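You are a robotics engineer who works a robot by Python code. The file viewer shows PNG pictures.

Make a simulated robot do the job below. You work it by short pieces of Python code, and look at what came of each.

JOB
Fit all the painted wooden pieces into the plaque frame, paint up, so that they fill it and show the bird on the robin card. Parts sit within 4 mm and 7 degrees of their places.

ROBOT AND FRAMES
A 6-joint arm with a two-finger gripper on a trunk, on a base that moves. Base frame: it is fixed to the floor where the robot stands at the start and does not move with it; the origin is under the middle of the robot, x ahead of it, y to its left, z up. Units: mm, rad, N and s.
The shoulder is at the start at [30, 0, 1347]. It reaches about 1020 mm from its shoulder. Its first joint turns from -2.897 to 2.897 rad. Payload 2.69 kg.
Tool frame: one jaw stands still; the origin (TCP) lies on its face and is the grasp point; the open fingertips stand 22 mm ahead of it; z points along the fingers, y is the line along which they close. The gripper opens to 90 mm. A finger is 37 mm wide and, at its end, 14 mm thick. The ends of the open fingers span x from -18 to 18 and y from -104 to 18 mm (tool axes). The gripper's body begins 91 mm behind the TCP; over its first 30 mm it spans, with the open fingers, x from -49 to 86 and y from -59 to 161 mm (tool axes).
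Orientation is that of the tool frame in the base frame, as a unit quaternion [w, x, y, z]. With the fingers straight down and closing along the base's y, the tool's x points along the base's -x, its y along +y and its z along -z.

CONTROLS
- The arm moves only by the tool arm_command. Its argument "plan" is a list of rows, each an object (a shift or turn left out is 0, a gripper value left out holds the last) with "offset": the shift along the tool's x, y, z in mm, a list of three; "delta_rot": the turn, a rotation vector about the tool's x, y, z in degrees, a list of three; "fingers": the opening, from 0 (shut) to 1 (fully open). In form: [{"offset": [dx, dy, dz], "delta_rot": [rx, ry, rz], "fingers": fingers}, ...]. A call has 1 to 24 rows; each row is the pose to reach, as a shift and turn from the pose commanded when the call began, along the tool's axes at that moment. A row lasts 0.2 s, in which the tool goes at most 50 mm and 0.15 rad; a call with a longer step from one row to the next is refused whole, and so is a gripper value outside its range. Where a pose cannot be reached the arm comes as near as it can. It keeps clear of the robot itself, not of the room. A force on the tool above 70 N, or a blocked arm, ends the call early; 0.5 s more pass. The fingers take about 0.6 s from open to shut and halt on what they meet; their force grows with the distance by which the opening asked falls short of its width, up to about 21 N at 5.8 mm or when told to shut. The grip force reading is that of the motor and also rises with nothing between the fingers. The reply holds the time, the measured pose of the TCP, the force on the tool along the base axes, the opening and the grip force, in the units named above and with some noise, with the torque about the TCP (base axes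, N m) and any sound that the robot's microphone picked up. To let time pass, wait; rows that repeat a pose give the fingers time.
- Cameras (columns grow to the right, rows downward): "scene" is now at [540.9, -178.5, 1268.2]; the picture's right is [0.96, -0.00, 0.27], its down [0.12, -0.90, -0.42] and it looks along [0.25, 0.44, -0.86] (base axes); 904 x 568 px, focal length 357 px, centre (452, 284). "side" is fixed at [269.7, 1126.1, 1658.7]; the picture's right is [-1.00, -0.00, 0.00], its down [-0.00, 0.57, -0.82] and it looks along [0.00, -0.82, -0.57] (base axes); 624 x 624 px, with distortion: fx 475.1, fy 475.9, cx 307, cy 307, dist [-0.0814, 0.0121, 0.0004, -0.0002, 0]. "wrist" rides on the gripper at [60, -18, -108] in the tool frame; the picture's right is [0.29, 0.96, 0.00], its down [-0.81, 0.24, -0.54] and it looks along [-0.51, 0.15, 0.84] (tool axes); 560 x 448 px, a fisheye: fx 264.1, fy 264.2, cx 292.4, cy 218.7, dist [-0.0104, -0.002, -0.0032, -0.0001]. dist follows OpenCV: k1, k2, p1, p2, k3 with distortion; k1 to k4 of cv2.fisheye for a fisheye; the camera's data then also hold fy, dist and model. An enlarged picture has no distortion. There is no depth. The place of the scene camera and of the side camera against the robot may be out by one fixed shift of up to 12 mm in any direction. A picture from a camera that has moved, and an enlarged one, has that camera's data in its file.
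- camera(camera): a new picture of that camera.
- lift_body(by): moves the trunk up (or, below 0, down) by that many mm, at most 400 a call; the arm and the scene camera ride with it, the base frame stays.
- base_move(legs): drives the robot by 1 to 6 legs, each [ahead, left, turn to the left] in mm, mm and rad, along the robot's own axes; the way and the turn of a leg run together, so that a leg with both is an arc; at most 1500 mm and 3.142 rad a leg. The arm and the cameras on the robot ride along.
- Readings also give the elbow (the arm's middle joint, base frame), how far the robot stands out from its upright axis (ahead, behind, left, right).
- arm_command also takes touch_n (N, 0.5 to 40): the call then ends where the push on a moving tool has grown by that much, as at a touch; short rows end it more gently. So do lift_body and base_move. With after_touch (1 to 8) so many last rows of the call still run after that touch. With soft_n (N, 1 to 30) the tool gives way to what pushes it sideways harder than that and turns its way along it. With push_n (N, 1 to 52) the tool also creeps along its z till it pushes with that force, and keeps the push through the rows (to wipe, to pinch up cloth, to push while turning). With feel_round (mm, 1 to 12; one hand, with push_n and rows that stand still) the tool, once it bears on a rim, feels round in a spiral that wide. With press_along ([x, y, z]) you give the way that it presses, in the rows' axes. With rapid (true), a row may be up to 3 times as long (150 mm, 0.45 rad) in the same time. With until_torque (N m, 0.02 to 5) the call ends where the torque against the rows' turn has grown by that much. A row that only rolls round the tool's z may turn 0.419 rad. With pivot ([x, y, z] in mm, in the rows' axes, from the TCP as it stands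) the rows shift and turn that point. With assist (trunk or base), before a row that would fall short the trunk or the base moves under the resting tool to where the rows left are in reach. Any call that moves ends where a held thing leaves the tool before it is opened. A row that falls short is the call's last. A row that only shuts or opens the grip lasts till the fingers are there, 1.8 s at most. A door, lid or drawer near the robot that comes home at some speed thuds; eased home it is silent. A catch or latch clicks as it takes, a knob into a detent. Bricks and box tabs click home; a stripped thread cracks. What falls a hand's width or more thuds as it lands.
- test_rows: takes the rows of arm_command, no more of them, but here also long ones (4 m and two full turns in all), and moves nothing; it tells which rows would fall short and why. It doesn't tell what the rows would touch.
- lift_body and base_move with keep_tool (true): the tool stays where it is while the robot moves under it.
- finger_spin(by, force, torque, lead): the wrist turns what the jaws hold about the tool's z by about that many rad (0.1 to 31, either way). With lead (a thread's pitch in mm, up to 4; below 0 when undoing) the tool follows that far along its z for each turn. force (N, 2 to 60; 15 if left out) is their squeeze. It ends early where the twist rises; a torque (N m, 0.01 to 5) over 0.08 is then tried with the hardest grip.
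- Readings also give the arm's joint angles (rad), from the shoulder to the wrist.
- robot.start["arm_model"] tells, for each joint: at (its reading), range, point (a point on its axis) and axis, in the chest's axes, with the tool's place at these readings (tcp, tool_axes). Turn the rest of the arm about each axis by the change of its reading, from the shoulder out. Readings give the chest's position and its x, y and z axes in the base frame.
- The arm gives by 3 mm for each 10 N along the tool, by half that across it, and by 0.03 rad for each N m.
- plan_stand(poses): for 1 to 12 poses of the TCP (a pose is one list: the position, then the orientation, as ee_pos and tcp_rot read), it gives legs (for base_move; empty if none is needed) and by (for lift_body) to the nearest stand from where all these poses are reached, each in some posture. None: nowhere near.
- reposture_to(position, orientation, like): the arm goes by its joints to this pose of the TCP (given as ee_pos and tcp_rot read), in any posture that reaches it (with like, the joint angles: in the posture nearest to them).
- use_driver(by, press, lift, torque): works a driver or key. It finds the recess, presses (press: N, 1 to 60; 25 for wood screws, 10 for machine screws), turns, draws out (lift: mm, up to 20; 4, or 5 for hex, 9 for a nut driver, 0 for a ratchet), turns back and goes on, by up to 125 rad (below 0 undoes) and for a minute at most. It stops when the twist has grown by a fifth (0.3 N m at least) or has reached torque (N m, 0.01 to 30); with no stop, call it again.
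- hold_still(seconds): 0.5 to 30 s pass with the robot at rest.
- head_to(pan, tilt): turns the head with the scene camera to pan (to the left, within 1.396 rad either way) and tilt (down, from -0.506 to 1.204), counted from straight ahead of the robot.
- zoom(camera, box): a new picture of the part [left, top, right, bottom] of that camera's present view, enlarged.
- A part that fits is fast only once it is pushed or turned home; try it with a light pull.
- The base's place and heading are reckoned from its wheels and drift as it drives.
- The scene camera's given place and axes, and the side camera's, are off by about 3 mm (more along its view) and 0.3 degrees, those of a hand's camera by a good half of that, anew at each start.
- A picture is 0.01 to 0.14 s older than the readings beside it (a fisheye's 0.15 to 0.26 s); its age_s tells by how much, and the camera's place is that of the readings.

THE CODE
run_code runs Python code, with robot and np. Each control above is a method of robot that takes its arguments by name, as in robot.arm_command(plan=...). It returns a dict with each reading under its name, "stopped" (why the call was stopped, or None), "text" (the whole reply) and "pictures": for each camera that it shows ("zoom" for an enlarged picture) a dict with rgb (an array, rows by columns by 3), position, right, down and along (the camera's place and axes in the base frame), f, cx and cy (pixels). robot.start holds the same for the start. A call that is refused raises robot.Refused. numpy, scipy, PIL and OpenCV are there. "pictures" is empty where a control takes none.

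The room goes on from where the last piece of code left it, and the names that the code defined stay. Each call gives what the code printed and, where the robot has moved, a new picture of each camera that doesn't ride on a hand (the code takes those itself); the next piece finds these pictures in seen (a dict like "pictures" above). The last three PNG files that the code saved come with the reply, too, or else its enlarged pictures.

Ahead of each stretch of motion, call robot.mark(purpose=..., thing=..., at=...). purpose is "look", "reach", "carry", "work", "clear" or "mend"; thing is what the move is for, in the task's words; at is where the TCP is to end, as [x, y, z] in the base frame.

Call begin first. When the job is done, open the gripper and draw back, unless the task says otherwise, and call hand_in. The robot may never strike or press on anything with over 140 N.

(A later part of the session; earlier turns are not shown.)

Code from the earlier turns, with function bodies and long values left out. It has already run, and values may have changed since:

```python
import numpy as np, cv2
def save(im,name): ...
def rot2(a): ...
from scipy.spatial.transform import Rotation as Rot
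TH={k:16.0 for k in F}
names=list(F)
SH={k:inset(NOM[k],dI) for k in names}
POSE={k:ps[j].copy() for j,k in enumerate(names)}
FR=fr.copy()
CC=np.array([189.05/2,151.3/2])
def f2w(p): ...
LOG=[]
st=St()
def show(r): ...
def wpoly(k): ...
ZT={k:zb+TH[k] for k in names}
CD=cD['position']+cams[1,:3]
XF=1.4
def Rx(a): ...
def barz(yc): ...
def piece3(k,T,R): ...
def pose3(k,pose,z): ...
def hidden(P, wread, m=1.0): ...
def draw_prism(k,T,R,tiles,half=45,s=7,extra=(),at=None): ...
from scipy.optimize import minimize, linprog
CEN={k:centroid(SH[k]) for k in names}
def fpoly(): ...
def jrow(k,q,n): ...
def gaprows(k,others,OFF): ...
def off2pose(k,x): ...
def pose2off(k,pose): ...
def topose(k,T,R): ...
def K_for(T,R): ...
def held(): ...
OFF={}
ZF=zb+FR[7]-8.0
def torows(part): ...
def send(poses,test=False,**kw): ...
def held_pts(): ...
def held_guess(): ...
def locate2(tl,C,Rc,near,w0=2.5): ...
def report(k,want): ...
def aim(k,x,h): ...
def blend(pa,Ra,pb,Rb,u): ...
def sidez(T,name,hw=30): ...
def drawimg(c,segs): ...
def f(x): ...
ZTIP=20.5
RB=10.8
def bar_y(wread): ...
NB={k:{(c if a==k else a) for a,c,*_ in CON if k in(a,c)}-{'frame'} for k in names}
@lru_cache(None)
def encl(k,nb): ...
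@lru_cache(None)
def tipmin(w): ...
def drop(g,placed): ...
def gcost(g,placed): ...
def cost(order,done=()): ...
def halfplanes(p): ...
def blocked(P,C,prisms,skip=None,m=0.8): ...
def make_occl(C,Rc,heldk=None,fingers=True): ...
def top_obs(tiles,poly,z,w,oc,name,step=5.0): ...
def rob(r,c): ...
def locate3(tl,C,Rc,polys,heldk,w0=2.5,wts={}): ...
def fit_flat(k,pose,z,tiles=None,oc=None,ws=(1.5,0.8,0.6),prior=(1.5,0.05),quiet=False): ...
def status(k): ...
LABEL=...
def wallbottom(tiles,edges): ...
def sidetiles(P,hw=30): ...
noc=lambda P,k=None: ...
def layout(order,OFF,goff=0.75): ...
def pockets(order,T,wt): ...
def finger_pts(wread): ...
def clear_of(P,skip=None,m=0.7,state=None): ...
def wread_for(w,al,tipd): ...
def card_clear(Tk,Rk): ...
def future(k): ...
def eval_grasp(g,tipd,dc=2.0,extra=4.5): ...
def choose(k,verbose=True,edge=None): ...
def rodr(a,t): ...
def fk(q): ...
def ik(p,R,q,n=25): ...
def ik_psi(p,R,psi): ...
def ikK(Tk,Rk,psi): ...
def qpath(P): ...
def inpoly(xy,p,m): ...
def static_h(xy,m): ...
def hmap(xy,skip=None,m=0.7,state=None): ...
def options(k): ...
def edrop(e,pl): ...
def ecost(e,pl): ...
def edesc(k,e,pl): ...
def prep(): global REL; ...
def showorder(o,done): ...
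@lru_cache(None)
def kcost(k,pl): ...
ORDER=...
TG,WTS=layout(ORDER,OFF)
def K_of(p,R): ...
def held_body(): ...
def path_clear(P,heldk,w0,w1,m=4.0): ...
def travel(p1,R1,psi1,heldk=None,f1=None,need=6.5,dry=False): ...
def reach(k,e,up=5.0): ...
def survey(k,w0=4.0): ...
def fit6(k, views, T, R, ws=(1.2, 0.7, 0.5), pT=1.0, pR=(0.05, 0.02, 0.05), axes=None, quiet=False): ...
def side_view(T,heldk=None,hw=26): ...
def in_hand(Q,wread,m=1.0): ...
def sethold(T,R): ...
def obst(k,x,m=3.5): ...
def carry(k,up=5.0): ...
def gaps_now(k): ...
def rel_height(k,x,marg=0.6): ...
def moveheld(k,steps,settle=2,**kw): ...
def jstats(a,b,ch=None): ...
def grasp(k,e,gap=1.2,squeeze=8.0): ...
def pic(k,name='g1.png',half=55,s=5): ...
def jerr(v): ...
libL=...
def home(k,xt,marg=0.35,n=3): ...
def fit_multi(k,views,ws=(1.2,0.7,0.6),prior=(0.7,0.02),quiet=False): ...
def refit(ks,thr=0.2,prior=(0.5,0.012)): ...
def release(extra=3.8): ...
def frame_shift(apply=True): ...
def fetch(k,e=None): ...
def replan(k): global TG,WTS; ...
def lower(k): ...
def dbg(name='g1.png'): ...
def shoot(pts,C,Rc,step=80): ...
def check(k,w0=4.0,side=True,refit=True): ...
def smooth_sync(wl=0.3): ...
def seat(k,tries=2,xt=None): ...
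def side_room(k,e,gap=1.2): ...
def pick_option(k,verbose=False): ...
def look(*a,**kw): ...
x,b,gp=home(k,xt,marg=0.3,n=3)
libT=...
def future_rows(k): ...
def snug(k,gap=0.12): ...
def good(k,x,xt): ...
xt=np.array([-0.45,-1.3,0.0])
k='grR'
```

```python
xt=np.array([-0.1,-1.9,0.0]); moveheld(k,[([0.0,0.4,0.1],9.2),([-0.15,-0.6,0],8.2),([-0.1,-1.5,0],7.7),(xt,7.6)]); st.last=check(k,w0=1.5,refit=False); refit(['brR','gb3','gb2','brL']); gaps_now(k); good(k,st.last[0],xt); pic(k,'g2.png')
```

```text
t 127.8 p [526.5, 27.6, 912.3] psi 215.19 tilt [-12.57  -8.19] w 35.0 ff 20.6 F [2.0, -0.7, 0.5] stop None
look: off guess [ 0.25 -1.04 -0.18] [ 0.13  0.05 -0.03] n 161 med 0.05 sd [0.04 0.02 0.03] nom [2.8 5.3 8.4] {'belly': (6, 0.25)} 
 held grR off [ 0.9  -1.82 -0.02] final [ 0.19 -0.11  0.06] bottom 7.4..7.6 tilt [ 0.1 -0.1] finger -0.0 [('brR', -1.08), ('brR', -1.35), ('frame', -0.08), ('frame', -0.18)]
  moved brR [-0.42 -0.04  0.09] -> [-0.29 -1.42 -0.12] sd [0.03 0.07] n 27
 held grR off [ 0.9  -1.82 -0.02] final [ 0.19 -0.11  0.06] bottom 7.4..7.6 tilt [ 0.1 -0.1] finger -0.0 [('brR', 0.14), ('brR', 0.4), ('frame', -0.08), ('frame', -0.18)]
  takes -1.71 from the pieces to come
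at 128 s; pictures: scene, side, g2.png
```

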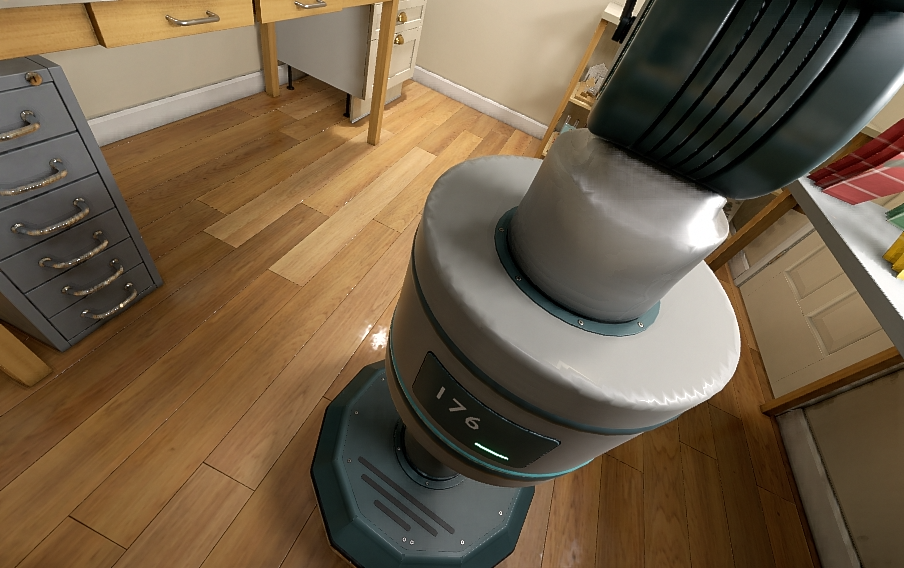

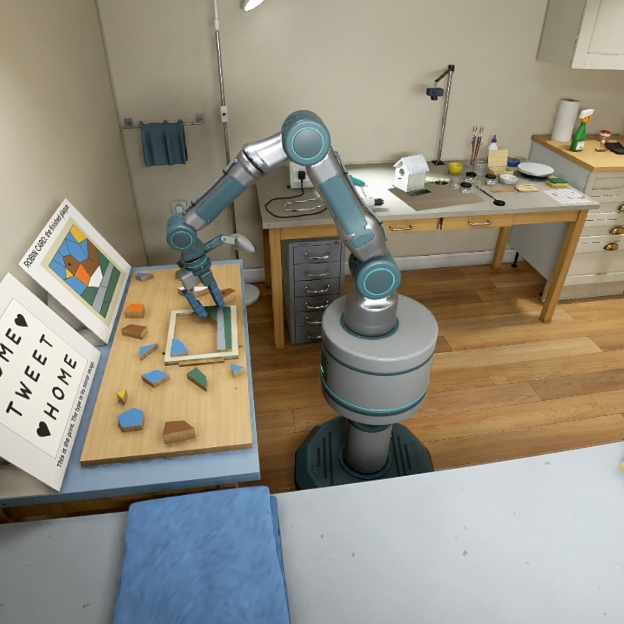

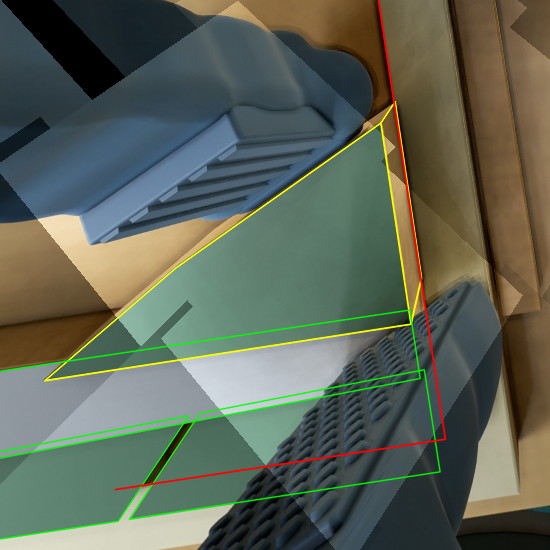

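```python
print(release()); pic(k,'g3.png')
```

```text
t 128.8 p [526.5, 27.4, 912.1] psi 215.14 tilt [-12.73  -8.23] w 39.0 ff 0.1 F [0.1, -0.2, 0.1] stop None
look: off guess [ 0.03 -0.41 -0.18] [-0.04  0.05 -0.  ] n 190 med 0.06 sd [0.04 0.02 0.03] nom [2.5 5.9 8.4]  
  fit grR d [0.5 2. ] 0.16deg sd [0.03 0.03] 0.05 {'w0': (17, -0.09), 'w1': (9, -0.09), 'w2': (11, -0.09), 'w3': (7, -0.09)}
  moved gb3 [ 0.32 -0.74 -0.03] -> [ 0.2  -0.46  0.33] sd [0.19 0.09] n 7
  placed grR off [-1.   -1.02  0.07] target [ 0.19 -0.11  0.06] gaps [('brR', 0.8), ('brR', 1.27), ('frame', 1.78), ('frame', 1.8)]
  lie: dz 0.18 tilt [-1.8 -0.5] med 0.03 n 71
True
at 129 s; pictures: scene, side, g3.png
```

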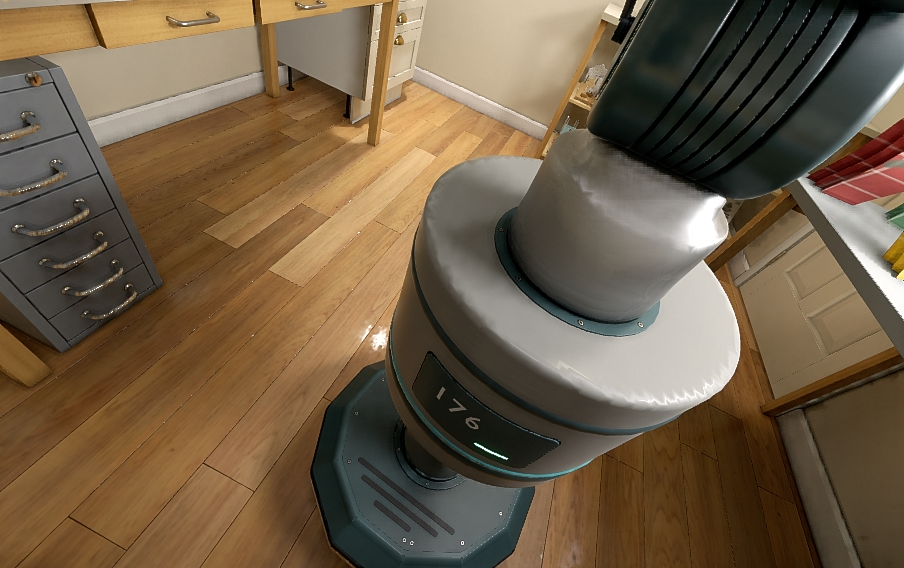

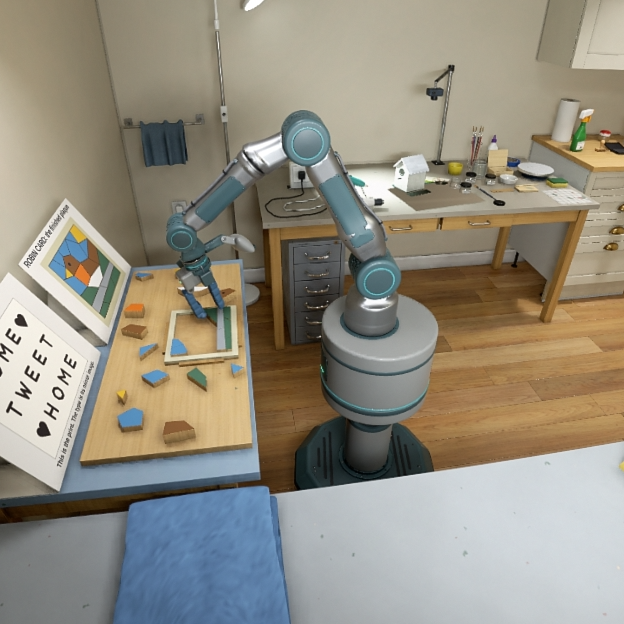

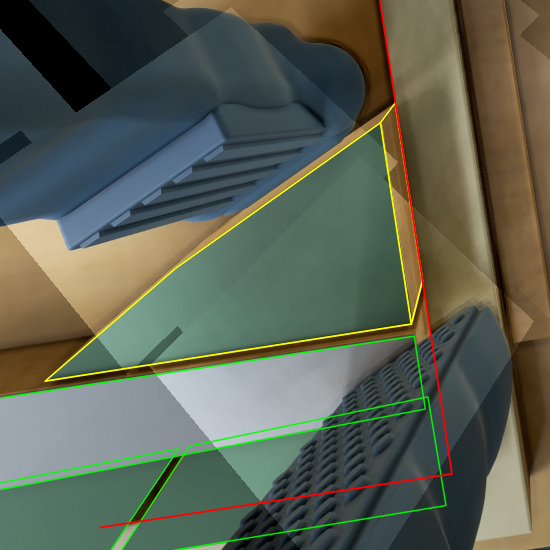

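```python
libU=r'''
def bar_touch_w(k,x,edge):
    po=off2pose(k,x); p=SH[k]@rot2(po[0]).T+po[1:]; a,b=p[edge],p[(edge+1)%len(p)]; t=(b-a)/np.linalg.norm(b-a); n=np.array([t[1],-t[0]])
    for w in np.arange(st.w+2,0,-0.1):
        yc=bar_y(w); c=st.Tk+st.Rk@np.array([XF,yc,barz(yc)]); dh=(c[:2]-a)@n; dv=max(0,c[2]-ZT[k])
        if np.hypot(dh,dv)<RB+0.4: return w,np.degrees(np.arctan2(dv,dh))
def nudge_bar(k,x,edge,over=0.9):
    w,be=bar_touch_w(k,x,edge); w0=st.w; print(' touch now at',bar_touch_w(k,OFF[k],edge),'home at %.1f angle %.0f'%(w,be))
    robot.mark(purpose='work',thing=LABEL[k],at=st.cp.round(0).tolist())
    f=(w-over)/90; r=send([(st.cp,st.cR,f)]*2+[(st.cp,st.cR,max(w0,w+3)/90)]*3); show(r)
    robot.mark(purpose='clear',thing=LABEL[k],at=(st.cp+[0,0,30]).round(0).tolist()); verify(k)
def verify(k):
    look(skip=[k],w0=1.5,wts={j:0.4 for j in NB[k]})
    o=fit_multi(k,[(st.tl,st.oc)],ws=(2.2,1.0,0.6),prior=(1.5,0.04))
    if o is not None: POSE[k]=o[0]; OFF[k]=pose2off(k,POSE[k])
    refit([j for j in OFF if j!=k and j in st.res and len(st.res[j])>11]); status(k)
    T,R=pose3(k,POSE[k],ZT[k]); T2,R2,inf=fit6(k,[(st.tl,st.oc,False),side_view(T,None)],T,R,ws=(1.0,0.6),pT=1.5,pR=(0.06,0.06,0.03),quiet=True)
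    if inf is not None: print('  lie: dz %.2f'%(T2-T)[2],'tilt',np.degrees(R2[:2,2]).round(1),'med %.2f n %d'%(inf['med'],inf['n']))
'''
open('libU.py','w').write(libU); exec(libU)
libL=libL.replace("refit([j for j in OFF if j!=k and j in st.res]); status(k)","refit([j for j in OFF if j!=k and j in st.res and len(st.res[j])>11]); status(k)"); exec(libL)
OFF['gb3']=np.array([0.32,-0.74,-0.03]); POSE['gb3']=off2pose('gb3',OFF['gb3'])
nudge_bar('grR',np.array([-0.3,-2.1,-0.1]),2); pic('grR','g3.png')
```

```text
touch now at (np.float64(36.29999999999993), np.float64(20.827017218430008)) home at 34.7 angle 23
t 130.8 p [525.2, 28.1, 914.7] psi 215.17 tilt [-12.27  -8.1 ] w 39.8 ff 1.0 F [1.9, 1.7, 2.8] stop None
look: off guess [0.45 0.04 0.84] [ 0.13 -0.41  0.01] n 198 med 0.05 sd [0.04 0.02 0.03] nom [3.7 6.7 8.3] {'belly': (6, 0.22)} 
  fit grR d [0.6 0.5] 5.06deg sd [0.06 0.07] 0.13 {'w0': (2, 0.07), 'w1': (1, 0.01), 'w2': (4, 0.17), 'w3': (1, -0.04)}
  moved brL [-0.32 -0.96  0.09] -> [-0.6  -1.    0.11] sd [0.02 0.07] n 39
  placed grR off [-1.4  -0.36  2.72] target [ 0.19 -0.11  0.06] gaps [('brR', -2.83), ('brR', 4.18), ('frame', 0.97), ('frame', 4.59)]
  lie: dz 0.05 tilt [-1.7 -1. ] med 0.10 n 16
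at 131 s; pictures: scene, side, g3.png
```

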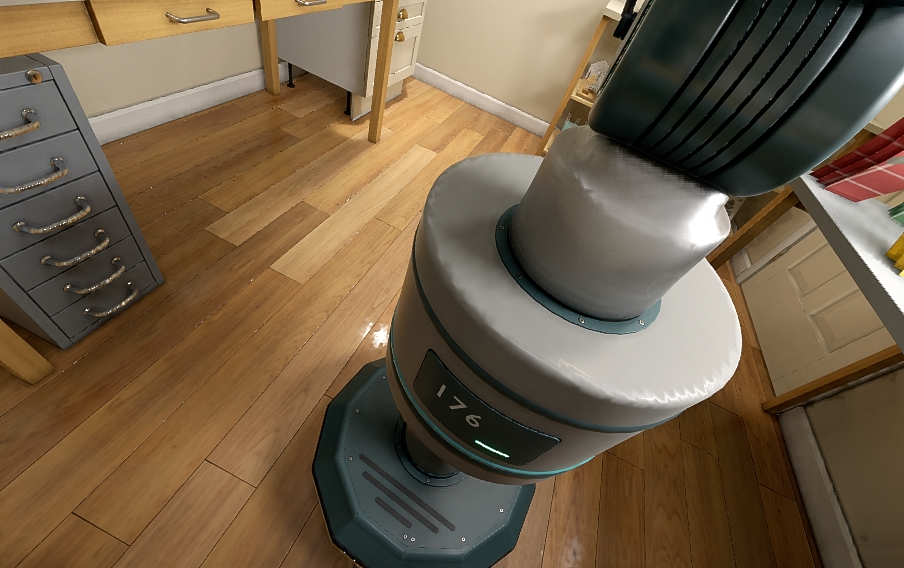

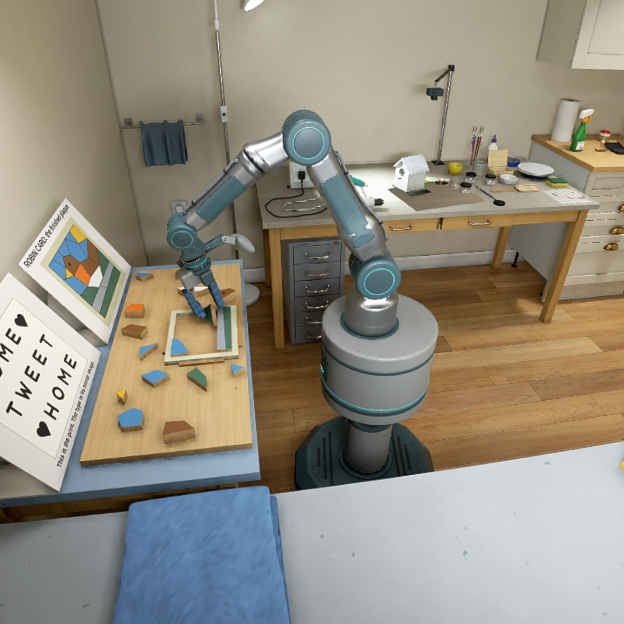

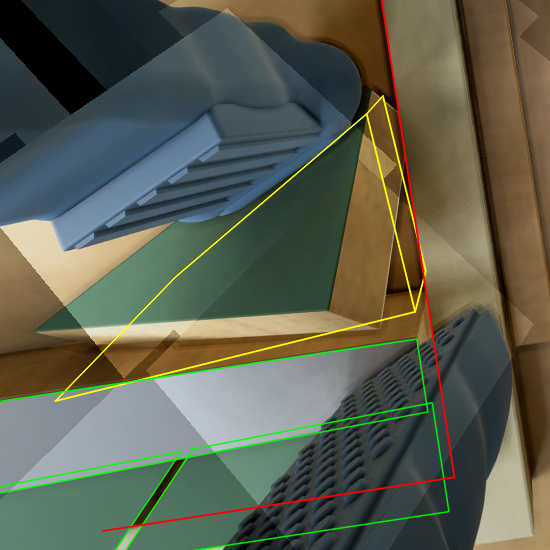

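```python
save(robot.zoom(camera='wrist',box=[150,100,350,300])['pictures']['zoom']['rgb'],'g1.png')
T,R=pose3(k,POSE[k],ZT[k]); sv=sidetiles(T,20); save(sv[0]['rgb'],'g2.png')
print(LOG[-2]['text']); print(LOG[-1]['text'])
```

```text
t: 128.8
ee_pos: [526.5, 27.4, 912.1]
tcp_rot: [0.116, 0.879, -0.457, -0.066]
contact_force: [0.1, -0.2, 0.1]
mean force: [0.68, -0.22, 0.3]
ft_torque: [0.01, -0.03, 0.0]
width: 39.0
finger_force: 0.1
joint angles: [-0.124, 0.379, 0.0, 1.909, -0.131, 1.096, -1.986]
elbow: [268.1, 22.9, 1360.4]
joints allow a turn about the tool's z of: [4.887, -1.047]
trunk travel left (down, up): [-68.0, 472.0]
robot x, y, heading: [50.9, -0.5, -0.001]
stands out: [580.0, 270.0, 270.0, 270.0]
chest position: [57.3, -0.3, 998.3]
chest axes: [[1.0, -0.0002, -0.0027], [0.0002, 1.0, -0.0003], [0.0027, 0.0003, 1.0]]
head pan, tilt: [-0.278, -0.454]
t: 130.8
ee_pos: [525.2, 28.1, 914.7]
tcp_rot: [0.113, 0.88, -0.457, -0.063]
contact_force: [1.9, 1.7, 2.8]
mean force: [0.71, 0.73, 2.4]
ft_torque: [0.13, -0.12, 0.02]
width: 39.8
finger_force: 1.0
joint angles: [-0.124, 0.375, 0.0, 1.913, -0.129, 1.089, -1.986]
elbow: [266.2, 22.3, 1361.5]
joints allow a turn about the tool's z of: [4.887, -1.047]
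trunk travel left (down, up): [-68.0, 472.0]
robot x, y, heading: [50.9, -0.5, -0.001]
stands out: [578.0, 270.0, 270.0, 270.0]
chest position: [57.3, -0.1, 998.3]
chest axes: [[1.0, -0.0002, -0.0026], [0.0002, 1.0, -0.0004], [0.0026, 0.0004, 1.0]]
head pan, tilt: [-0.278, -0.454]
at 131 s; pictures: g1.png, g2.png
```

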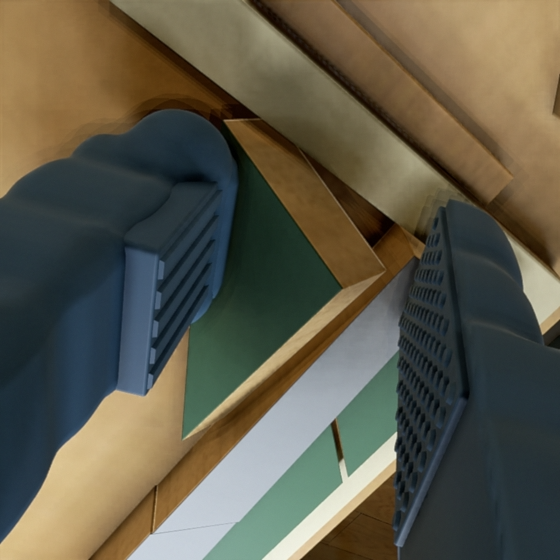

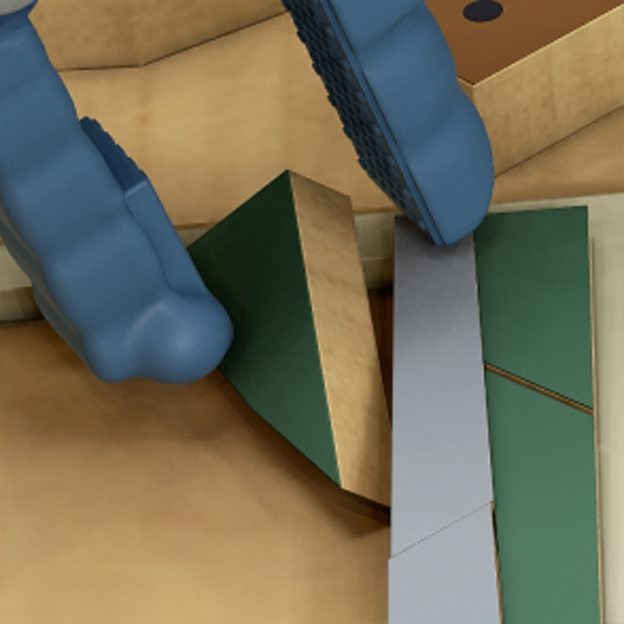

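```python
import glob
import os
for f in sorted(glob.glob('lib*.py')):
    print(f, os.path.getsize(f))
import re
# where is each function last defined
last={}
for f in sorted(glob.glob('lib*.py'), key=os.path.getmtime):
    for m in re.finditer(r'^def (\w+)\(', open(f).read(), re.M):
        last[m.group(1)]=f
print(last)
```

```text
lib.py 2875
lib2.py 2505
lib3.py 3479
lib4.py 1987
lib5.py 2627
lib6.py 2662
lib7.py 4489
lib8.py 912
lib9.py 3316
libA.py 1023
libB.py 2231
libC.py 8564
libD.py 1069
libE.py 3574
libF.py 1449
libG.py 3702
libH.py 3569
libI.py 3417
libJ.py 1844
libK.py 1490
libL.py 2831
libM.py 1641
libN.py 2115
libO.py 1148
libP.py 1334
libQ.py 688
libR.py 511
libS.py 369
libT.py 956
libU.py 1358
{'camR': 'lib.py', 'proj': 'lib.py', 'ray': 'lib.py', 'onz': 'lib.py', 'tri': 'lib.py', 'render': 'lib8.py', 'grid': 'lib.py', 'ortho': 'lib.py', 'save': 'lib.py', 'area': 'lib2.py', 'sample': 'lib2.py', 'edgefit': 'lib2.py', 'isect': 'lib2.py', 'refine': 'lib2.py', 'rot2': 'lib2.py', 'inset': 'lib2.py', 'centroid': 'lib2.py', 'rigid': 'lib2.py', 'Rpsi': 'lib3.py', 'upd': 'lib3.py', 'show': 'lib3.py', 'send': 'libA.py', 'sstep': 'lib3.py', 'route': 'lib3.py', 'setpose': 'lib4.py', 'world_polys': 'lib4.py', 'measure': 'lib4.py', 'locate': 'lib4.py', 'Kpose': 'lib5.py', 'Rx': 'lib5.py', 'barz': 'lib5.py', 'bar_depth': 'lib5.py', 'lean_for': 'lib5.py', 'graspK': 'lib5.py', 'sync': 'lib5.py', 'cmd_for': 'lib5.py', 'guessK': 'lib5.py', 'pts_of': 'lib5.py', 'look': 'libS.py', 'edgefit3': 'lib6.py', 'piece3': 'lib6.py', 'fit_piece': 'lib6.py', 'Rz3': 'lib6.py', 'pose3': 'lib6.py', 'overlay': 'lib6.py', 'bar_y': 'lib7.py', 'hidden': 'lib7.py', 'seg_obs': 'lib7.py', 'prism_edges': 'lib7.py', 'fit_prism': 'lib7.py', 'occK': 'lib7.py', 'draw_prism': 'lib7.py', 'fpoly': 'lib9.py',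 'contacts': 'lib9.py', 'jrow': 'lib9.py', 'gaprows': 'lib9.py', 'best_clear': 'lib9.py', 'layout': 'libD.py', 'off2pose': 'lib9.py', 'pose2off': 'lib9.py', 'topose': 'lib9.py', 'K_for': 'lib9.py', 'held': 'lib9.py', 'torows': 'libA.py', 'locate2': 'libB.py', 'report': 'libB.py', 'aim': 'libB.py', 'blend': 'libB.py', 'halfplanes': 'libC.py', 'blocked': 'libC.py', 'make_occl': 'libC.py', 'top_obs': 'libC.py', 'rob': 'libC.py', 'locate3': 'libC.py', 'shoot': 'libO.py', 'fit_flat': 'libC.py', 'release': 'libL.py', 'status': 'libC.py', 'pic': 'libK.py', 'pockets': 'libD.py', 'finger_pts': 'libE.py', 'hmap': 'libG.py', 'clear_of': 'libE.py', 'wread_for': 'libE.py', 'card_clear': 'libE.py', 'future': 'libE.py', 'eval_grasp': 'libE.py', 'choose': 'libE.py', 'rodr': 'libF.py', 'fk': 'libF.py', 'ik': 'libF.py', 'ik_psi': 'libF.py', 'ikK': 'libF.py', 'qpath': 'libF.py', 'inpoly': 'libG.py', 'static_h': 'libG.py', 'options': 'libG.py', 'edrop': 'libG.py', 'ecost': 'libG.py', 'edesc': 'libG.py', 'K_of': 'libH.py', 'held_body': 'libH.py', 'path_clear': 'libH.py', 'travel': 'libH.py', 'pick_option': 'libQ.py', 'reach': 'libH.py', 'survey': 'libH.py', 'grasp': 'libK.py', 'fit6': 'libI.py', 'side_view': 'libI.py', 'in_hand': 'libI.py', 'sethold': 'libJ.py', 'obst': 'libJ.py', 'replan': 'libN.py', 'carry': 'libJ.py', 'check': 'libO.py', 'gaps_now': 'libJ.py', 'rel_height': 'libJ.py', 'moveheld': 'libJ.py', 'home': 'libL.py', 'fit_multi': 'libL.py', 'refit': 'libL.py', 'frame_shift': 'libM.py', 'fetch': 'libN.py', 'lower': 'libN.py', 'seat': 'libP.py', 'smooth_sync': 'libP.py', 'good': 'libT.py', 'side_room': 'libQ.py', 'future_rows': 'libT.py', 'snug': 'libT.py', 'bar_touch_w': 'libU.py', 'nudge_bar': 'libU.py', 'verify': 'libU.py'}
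at 131 s; pictures: none, as the robot has not moved
```

```python
OFF['grR']=np.array([-1.0,-1.02,0.07]); POSE['grR']=off2pose('grR',OFF['grR'])
T,R=pose3('grR',POSE['grR'],ZT['grR'])
print(T, piece3('grR',T,R).round(1))
b=robot.camera(camera='wrist')['pictures']['wrist']; save(b['rgb'],'g1.png')
sidez(T,'g2.png',30)
print({k:v.round(2) for k,v in OFF.items()}); print(FR)
```

```text
[536.89584507  55.15127736 900.35194004] [[515.7 101.1 900.4]
 [527.1  27.9 900.4]
 [567.4  34.  900.4]
 [538.3  74.9 900.4]]
{'sky2': array([-0.81,  0.14,  0.07]), 'gb3': array([ 0.32, -0.74, -0.03]), 'skyTL': array([-0.57,  0.24,  0.13]), 'gb1': array([-0.93, -0.77,  0.07]), 'gb2': array([-1.28, -0.68, -0.09]), 'brL': array([-0.6 , -1.  ,  0.11]), 'brR': array([-0.29, -1.42, -0.12]), 'grR': array([-1.  , -1.02,  0.07])}
[ -1.41958511 551.02995409 125.74581609 189.84325705 151.96995393 220.00838884 181.78606649  13.9200154 ]
at 131 s; pictures: g1.png, g2.png
```

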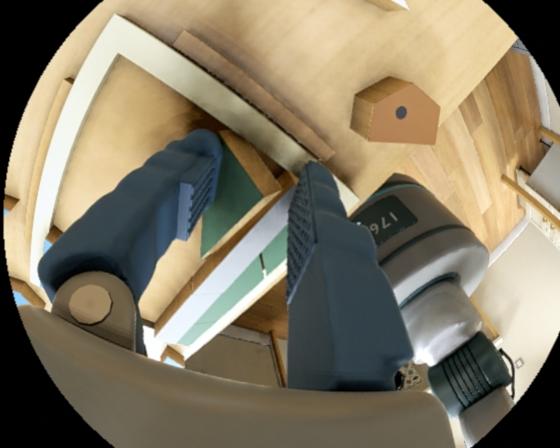

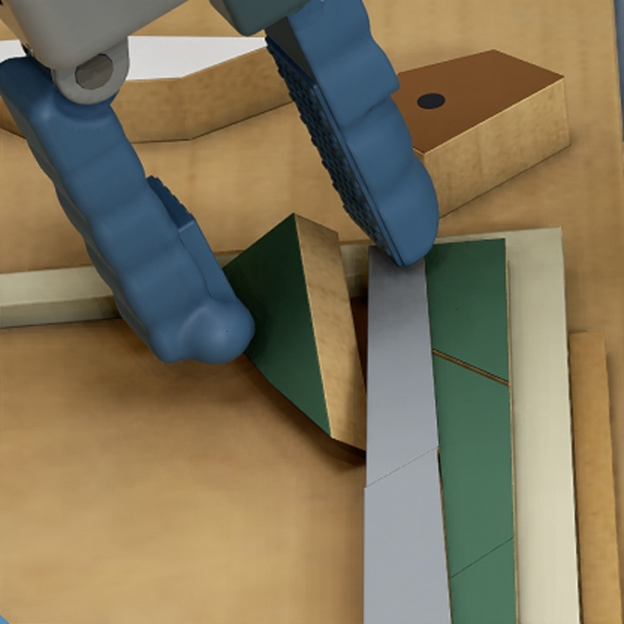

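```python
k='grR'
look(skip=[k],w0=1.5)
T,R=pose3(k,POSE[k],ZT[k]); P=piece3(k,T,R); a=P[0]-[0,0,16]; b=P[2]-[0,0,16]; ax=(b-a)/np.linalg.norm(b-a)
sv=side_view(T,None); ims=[]
for ang_ in (25,35,45):
    Rr=Rot.from_rotvec(ax*np.radians(ang_)).as_matrix()
    if (Rr@(P[1]-a))[2]<16: Rr=Rr.T
    T2=a+Rr@(T-a); R2=Rr@R
    ims.append(np.hstack([draw_prism(k,T2,R2,st.tl,55,4,at=T),draw_prism(k,T2,R2,sv[0],55,4,at=T)]))
save(np.vstack(ims),'g1.png')
yc=bar_y(st.w); print('bar',st.Tk+st.Rk@np.array([XF,yc,barz(yc)]), 'tip',st.Tk+st.Rk@np.array([XF,0,ZTIP]))
```

```text
look: off guess [ 0.15 -0.25  0.35] [ 0.07 -0.24 -0.01] n 199 med 0.06 sd [0.03 0.02 0.03] nom [3.5 6.7 8.4] {'belly': (6, 0.25)} 
bar [567.72981819  58.5207009  904.83318627] tip [525.64678904  28.83209012 902.93971735]
at 131 s; pictures: g1.png
```

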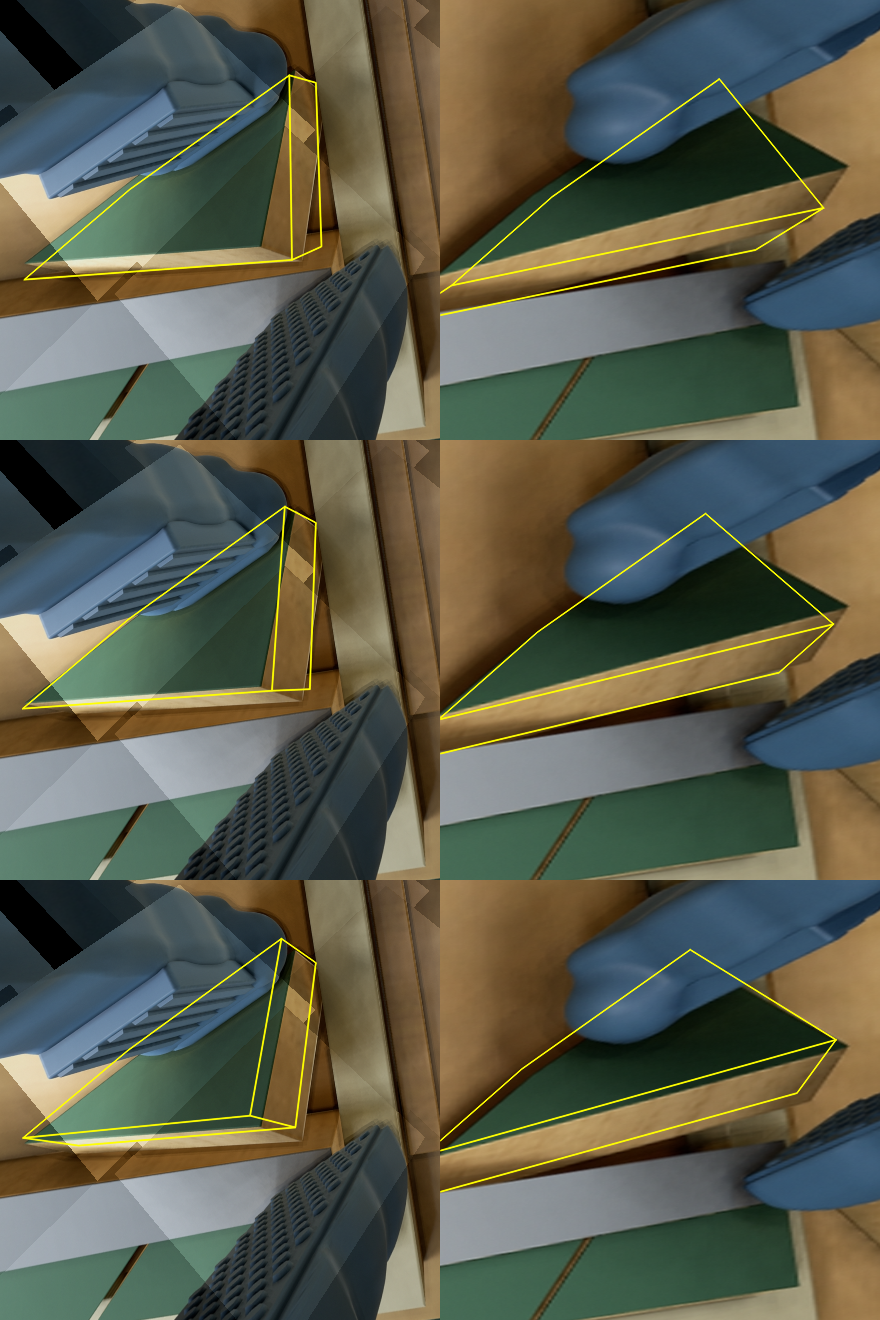

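```python
Rr=Rot.from_rotvec(ax*np.radians(42)).as_matrix()
if (Rr@(P[1]-a))[2]<16: Rr=Rr.T
T2=a+Rr@(T-a)+[-2,-2,0]; R2=Rr@R
def occW(Pp,skip=None): return hidden((Pp-st.Tk)@st.Rk,st.w)
def occS(Pp,skip=None):
    Q=(Pp-st.Tk)@st.Rk; Ck=st.Rk.T@(CD-st.Tk); d=Ck-Q; d/=np.linalg.norm(d,axis=1,keepdims=True)
    S=Q[:,None]+d[:,None]*np.concatenate([np.arange(0.7,40,1.0),np.arange(40,330,4.)])[None,:,None]; return in_hand(S,st.w).any(1)
T3,R3,inf=fit6(k,[(st.tl,occW,True),(sv[0],occS,True)],T2,R2,ws=(3.0,2.0,1.2,0.7),pT=4,pR=(0.1,0.1,0.1))
save(np.hstack([draw_prism(k,T3,R3,st.tl,55,6,at=T),draw_prism(k,T3,R3,sv[0],55,6,at=T)]),'g1.png')
top=piece3(k,T3,R3); bot=top-16*R3[:,2]; print(top.round(1),bot.round(1),np.degrees(np.arccos(R3[2,2])),ZF)
print('com',T3-8*R3[:,2])
```

```text
fit6 grR d [ 0.43 -0.85 -0.24] [-4.8 -1.3  2. ] sd [0.05 0.02 0.07] [0.1 0.1 0.1] {'w0': (17, 0.02), 'w1': (9, 0.06), 'w3': (6, -0.03), 'wb0': (17, 0.01), 'wb1': (8, -0.14), 's0': (17, -0.06), 's1': (5, -0.03), 's2': (2, 0.02), 's3': (7, 0.07), 'sb0': (13, -0.13)}
[[524.  106.4 897. ]
 [542.3  38.8 921.4]
 [573.3  37.5 895. ]
 [545.2  79.1 894.8]] [[514.4  99.8 886.1]
 [532.7  32.3 910.5]
 [563.7  30.9 884. ]
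 [535.6  72.5 883.8]] 46.812122216078464 884.3519400399492
com [541.79025536  58.30453998 898.52681134]
at 131 s; pictures: g1.png
```

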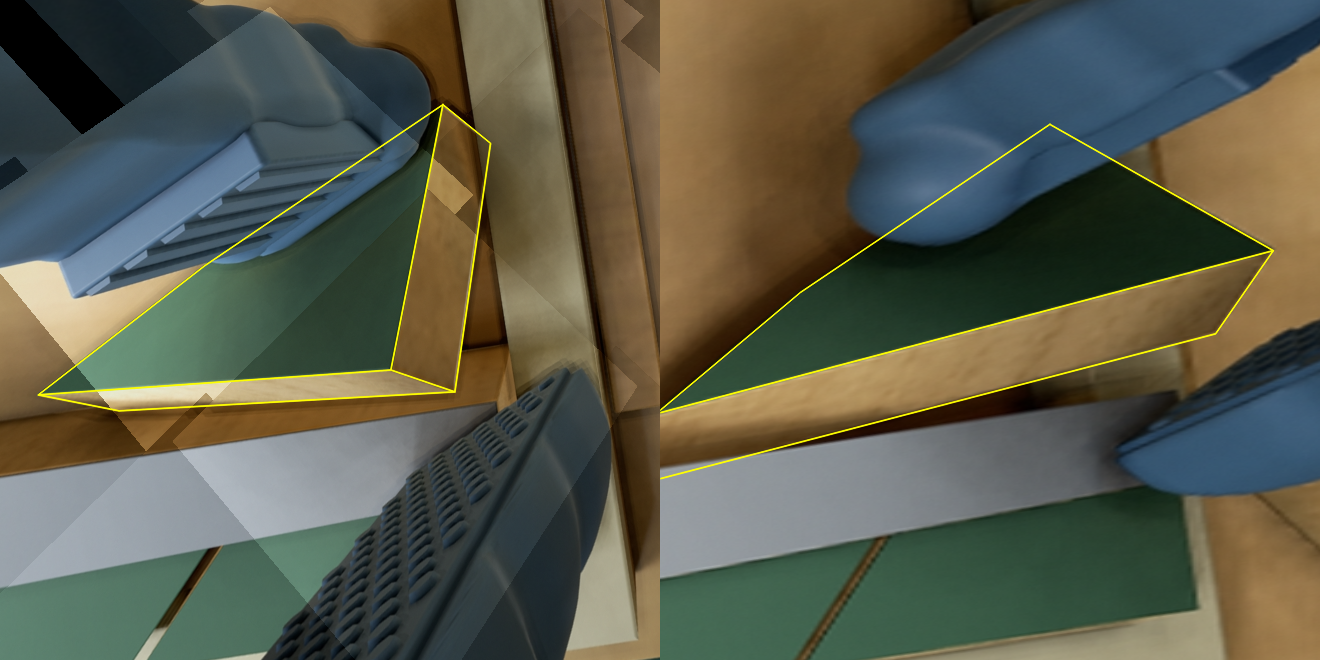

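```python
robot.mark(purpose='mend',thing=LABEL['grR'],at=(st.cp+[0,0,14]).round(0).tolist())
p0=st.cp.copy(); R0c=st.cR.copy()
r=send([(p0+[0,0,v],R0c,None) for v in (3,9,14,14,14)]); show(r)
look(skip=['grR'],w0=2.0)
b=robot.camera(camera='wrist')['pictures']['wrist']; save(b['rgb'],'g1.png')
sidez(T,'g2.png',30)
```

```text
t 131.9 p [525.3, 26.1, 927.0] psi 215.11 tilt [-12.53  -8.34] w 39.0 ff 0.1 F [0.5, -0.4, -0.1] stop None
look: off guess [ 0.03 -0.72 -0.18] [-0.11  0.   -0.04] n 215 med 0.06 sd [0.04 0.02 0.03] nom [3.2 6.2 8.8] {'belly': (5, 0.31)}
at 132 s; pictures: scene, side, g1.png, g2.png
```

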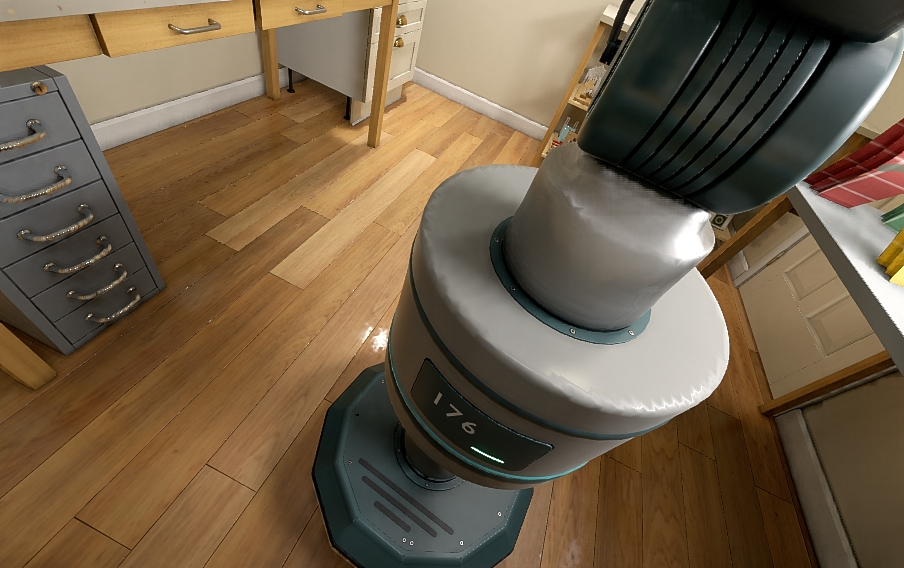

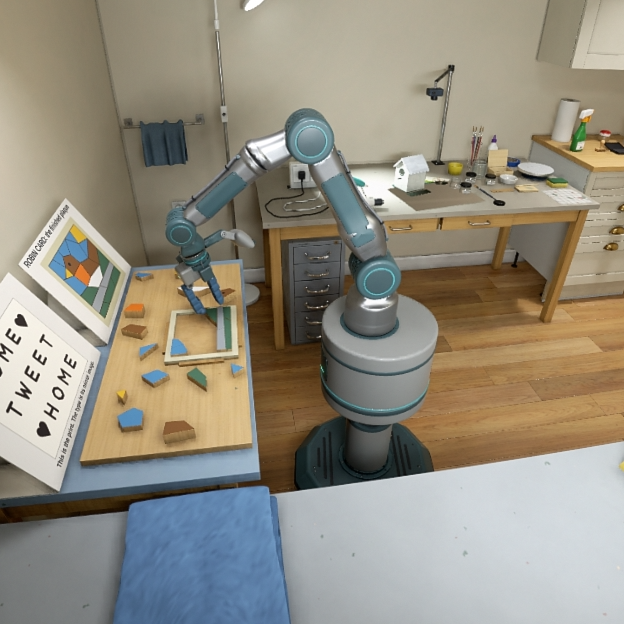

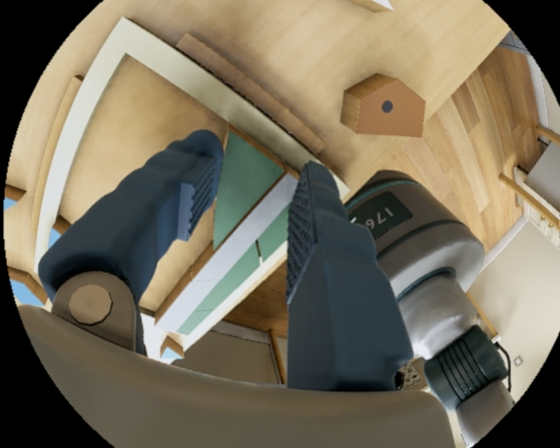

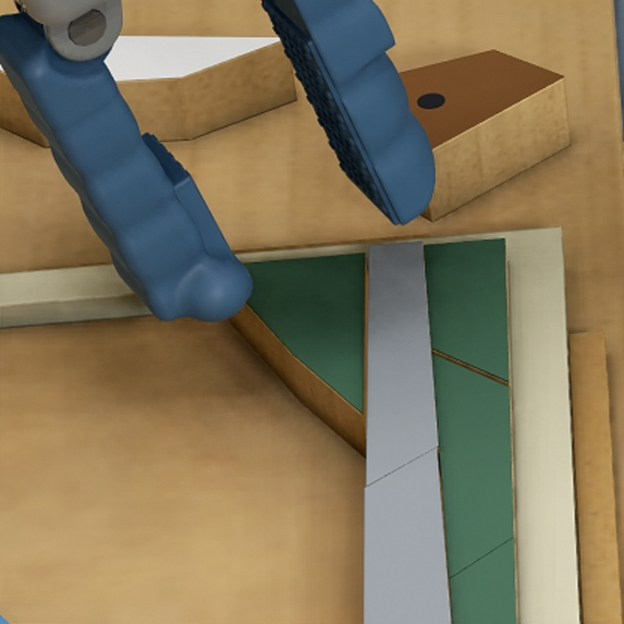

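```python
k='grR'
o=fit_multi(k,[(st.tl,st.oc)],ws=(3.0,2.0,1.0,0.6),prior=(2.5,0.06))
POSE[k]=o[0]; OFF[k]=pose2off(k,POSE[k]); verify(k); pic(k,'g1.png',55,7)
TG,WTS=layout(ORDER,OFF); print(pockets(ORDER,TG,WTS)); print({j:TG[j].round(1).tolist() for j in ORDER if j not in OFF})
```

```text
fit grR d [ 0.23 -0.04] -0.16deg sd [0.02 0.03] 0.04 {'w0': (17, -0.06), 'w1': (9, -0.1), 'w2': (11, -0.18), 'w3': (7, -0.07)}
look: off guess [ 0.2  -0.44 -0.05] [-0.04  0.02  0.01] n 215 med 0.05 sd [0.05 0.02 0.04] nom [3.5 6.3 8.7] {'belly': (5, 0.28)} 
  fit grR d [ 0.1 -0. ] 0.03deg sd [0.02 0.03] 0.04 {'w0': (17, -0.08), 'w1': (9, -0.1), 'w2': (11, -0.18), 'w3': (7, -0.08)}
  moved brR [-0.29 -1.42 -0.12] -> [-0.53 -1.34 -0.04] sd [0.02 0.07] n 48
  placed grR off [-0.91 -0.7   0.  ] target [ 0.19 -0.11  0.06] gaps [('brR', 1.21), ('brR', 1.31), ('frame', 1.72), ('frame', 1.65)]
  lie: dz 0.36 tilt [-2.1 -0.4] med 0.03 n 80
{'tail': np.float64(1.32), 'skyL': np.float64(1.21), 'wing': np.float64(1.65), 'head': np.float64(1.06)}
{'skyTri': [-0.1, 0.1, 0.0], 'sun': [0.1, 0.3, -0.0], 'sky3': [-0.6, 0.2, -0.0], 'grL': [-0.3, -1.4, 0.0], 'skyTail': [-0.5, 0.7, 0.0], 'tail': [-0.3, 0.3, 0.1], 'belly': [-1.1, -1.0, -0.1], 'skyBig': [-0.3, 0.5, -0.0], 'skyL': [0.3, -0.9, -0.0], 'wing': [-0.3, -0.7, -0.1], 'beak': [-1.6, -0.2, 0.1], 'breast': [-0.0, -0.9, -0.0], 'head': [-0.8, -0.5, 0.0]}
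at 132 s; pictures: g1.png
```

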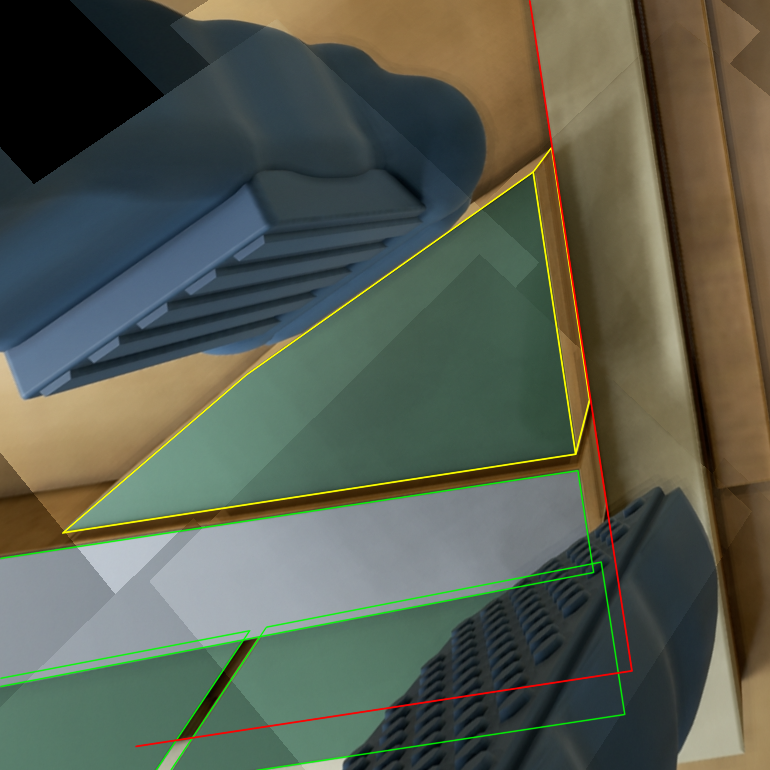

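```python
def plan_pic(name='g1.png',s=4.5):
    im=np.full((int(175*s),int(210*s),3),255,np.uint8); 
    uv=lambda p:np.stack([(p[:,0]-CC[0]+105)*s,(CC[1]-p[:,1]+87)*s],1)
    cv2.polylines(im,[(uv(fpoly())*16).astype(np.int32)],True,(255,0,0),1,cv2.LINE_AA,4)
    for j in names:
        x=OFF.get(j,TG[j]); p=(SH[j]-CEN[j])@rot2(x[2]/30).T+CEN[j]+x[:2]; q=(uv(p)*16).astype(np.int32)
        cv2.fillPoly(im,[q],(190,230,190) if j in OFF else (235,235,235),cv2.LINE_AA,4); cv2.polylines(im,[q],True,(0,0,0),1,cv2.LINE_AA,4)
        c=uv(CEN[j][None])[0]; cv2.putText(im,f'{j} {TH[j]:.0f}',(int(c[0])-35,int(c[1])),0,0.5,(0,0,160),1,cv2.LINE_AA)
        for i in range(len(p)):
            m=(p[i]+p[(i+1)%len(p)])/2; m=m+(CEN[j]-m)/np.linalg.norm(CEN[j]-m)*3; c=uv(m[None])[0]
            if j not in OFF: cv2.putText(im,str(i),(int(c[0])-4,int(c[1])+4),0,0.4,(200,0,0),1,cv2.LINE_AA)
    save(im,name)
plan_pic()
def table_pic(name='g2.png',s=1.3):
    im=np.full((int(420*s),int(800*s),3),255,np.uint8); uv=lambda p:np.stack([(530-p[:,1])*s,(820-p[:,0])*s],1)
    cv2.polylines(im,[(uv(f2w(fpoly()))*16).astype(np.int32)],True,(255,0,0),1,cv2.LINE_AA,4)
    for j in names:
        p=wpoly(j); q=(uv(p)*16).astype(np.int32); cv2.fillPoly(im,[q],(190,230,190) if j in OFF else (235,235,235),cv2.LINE_AA,4); cv2.polylines(im,[q],True,(0,0,0),1,cv2.LINE_AA,4)
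        c=uv(p.mean(0)[None])[0]; cv2.putText(im,j,(int(c[0])-20,int(c[1])),0,0.45,(0,0,160),1,cv2.LINE_AA)
    save(im,name)
table_pic()
e=pick_option('skyTri',True); print(replan('skyTri'))
```

```text
skyTri: e2 vert0 s12 w29.4 xc-1 com4 marg11 tip7.5 lean14 pick1.9 card278 drop0.0 psi 245>9  room 5 cost 1.9
skyTri: e2 vert0 s14 w29.4 xc-3 com2 marg11 tip7.5 lean14 pick1.9 card276 drop0.0 psi 245>9  room 5 cost 2.0
skyTri: e2 vert0 s10 w29.4 xc1 com6 marg11 tip7.5 lean14 pick1.9 card279 drop0.0 psi 245>9  room 5 cost 2.0
skyTri: e2 vert0 s16 w29.4 xc-5 com-0 marg9 tip7.5 lean14 pick1.9 card275 drop0.0 psi 245>9  room 5 cost 2.2
skyTri: e2 vert0 s8 w29.4 xc3 com8 marg11 tip7.5 lean14 pick1.9 card280 drop0.0 psi 245>9  room 5 cost 2.2
skyTri: e2 vert0 s6 w29.4 xc5 com10 marg9 tip7.5 lean14 pick1.9 card282 drop0.0 psi 245>9  room 5 cost 2.6
(array([-0.05891267, -1.23934307,  0.04476542]), np.float64(1.97))
at 132 s; pictures: g1.png, g2.png
```

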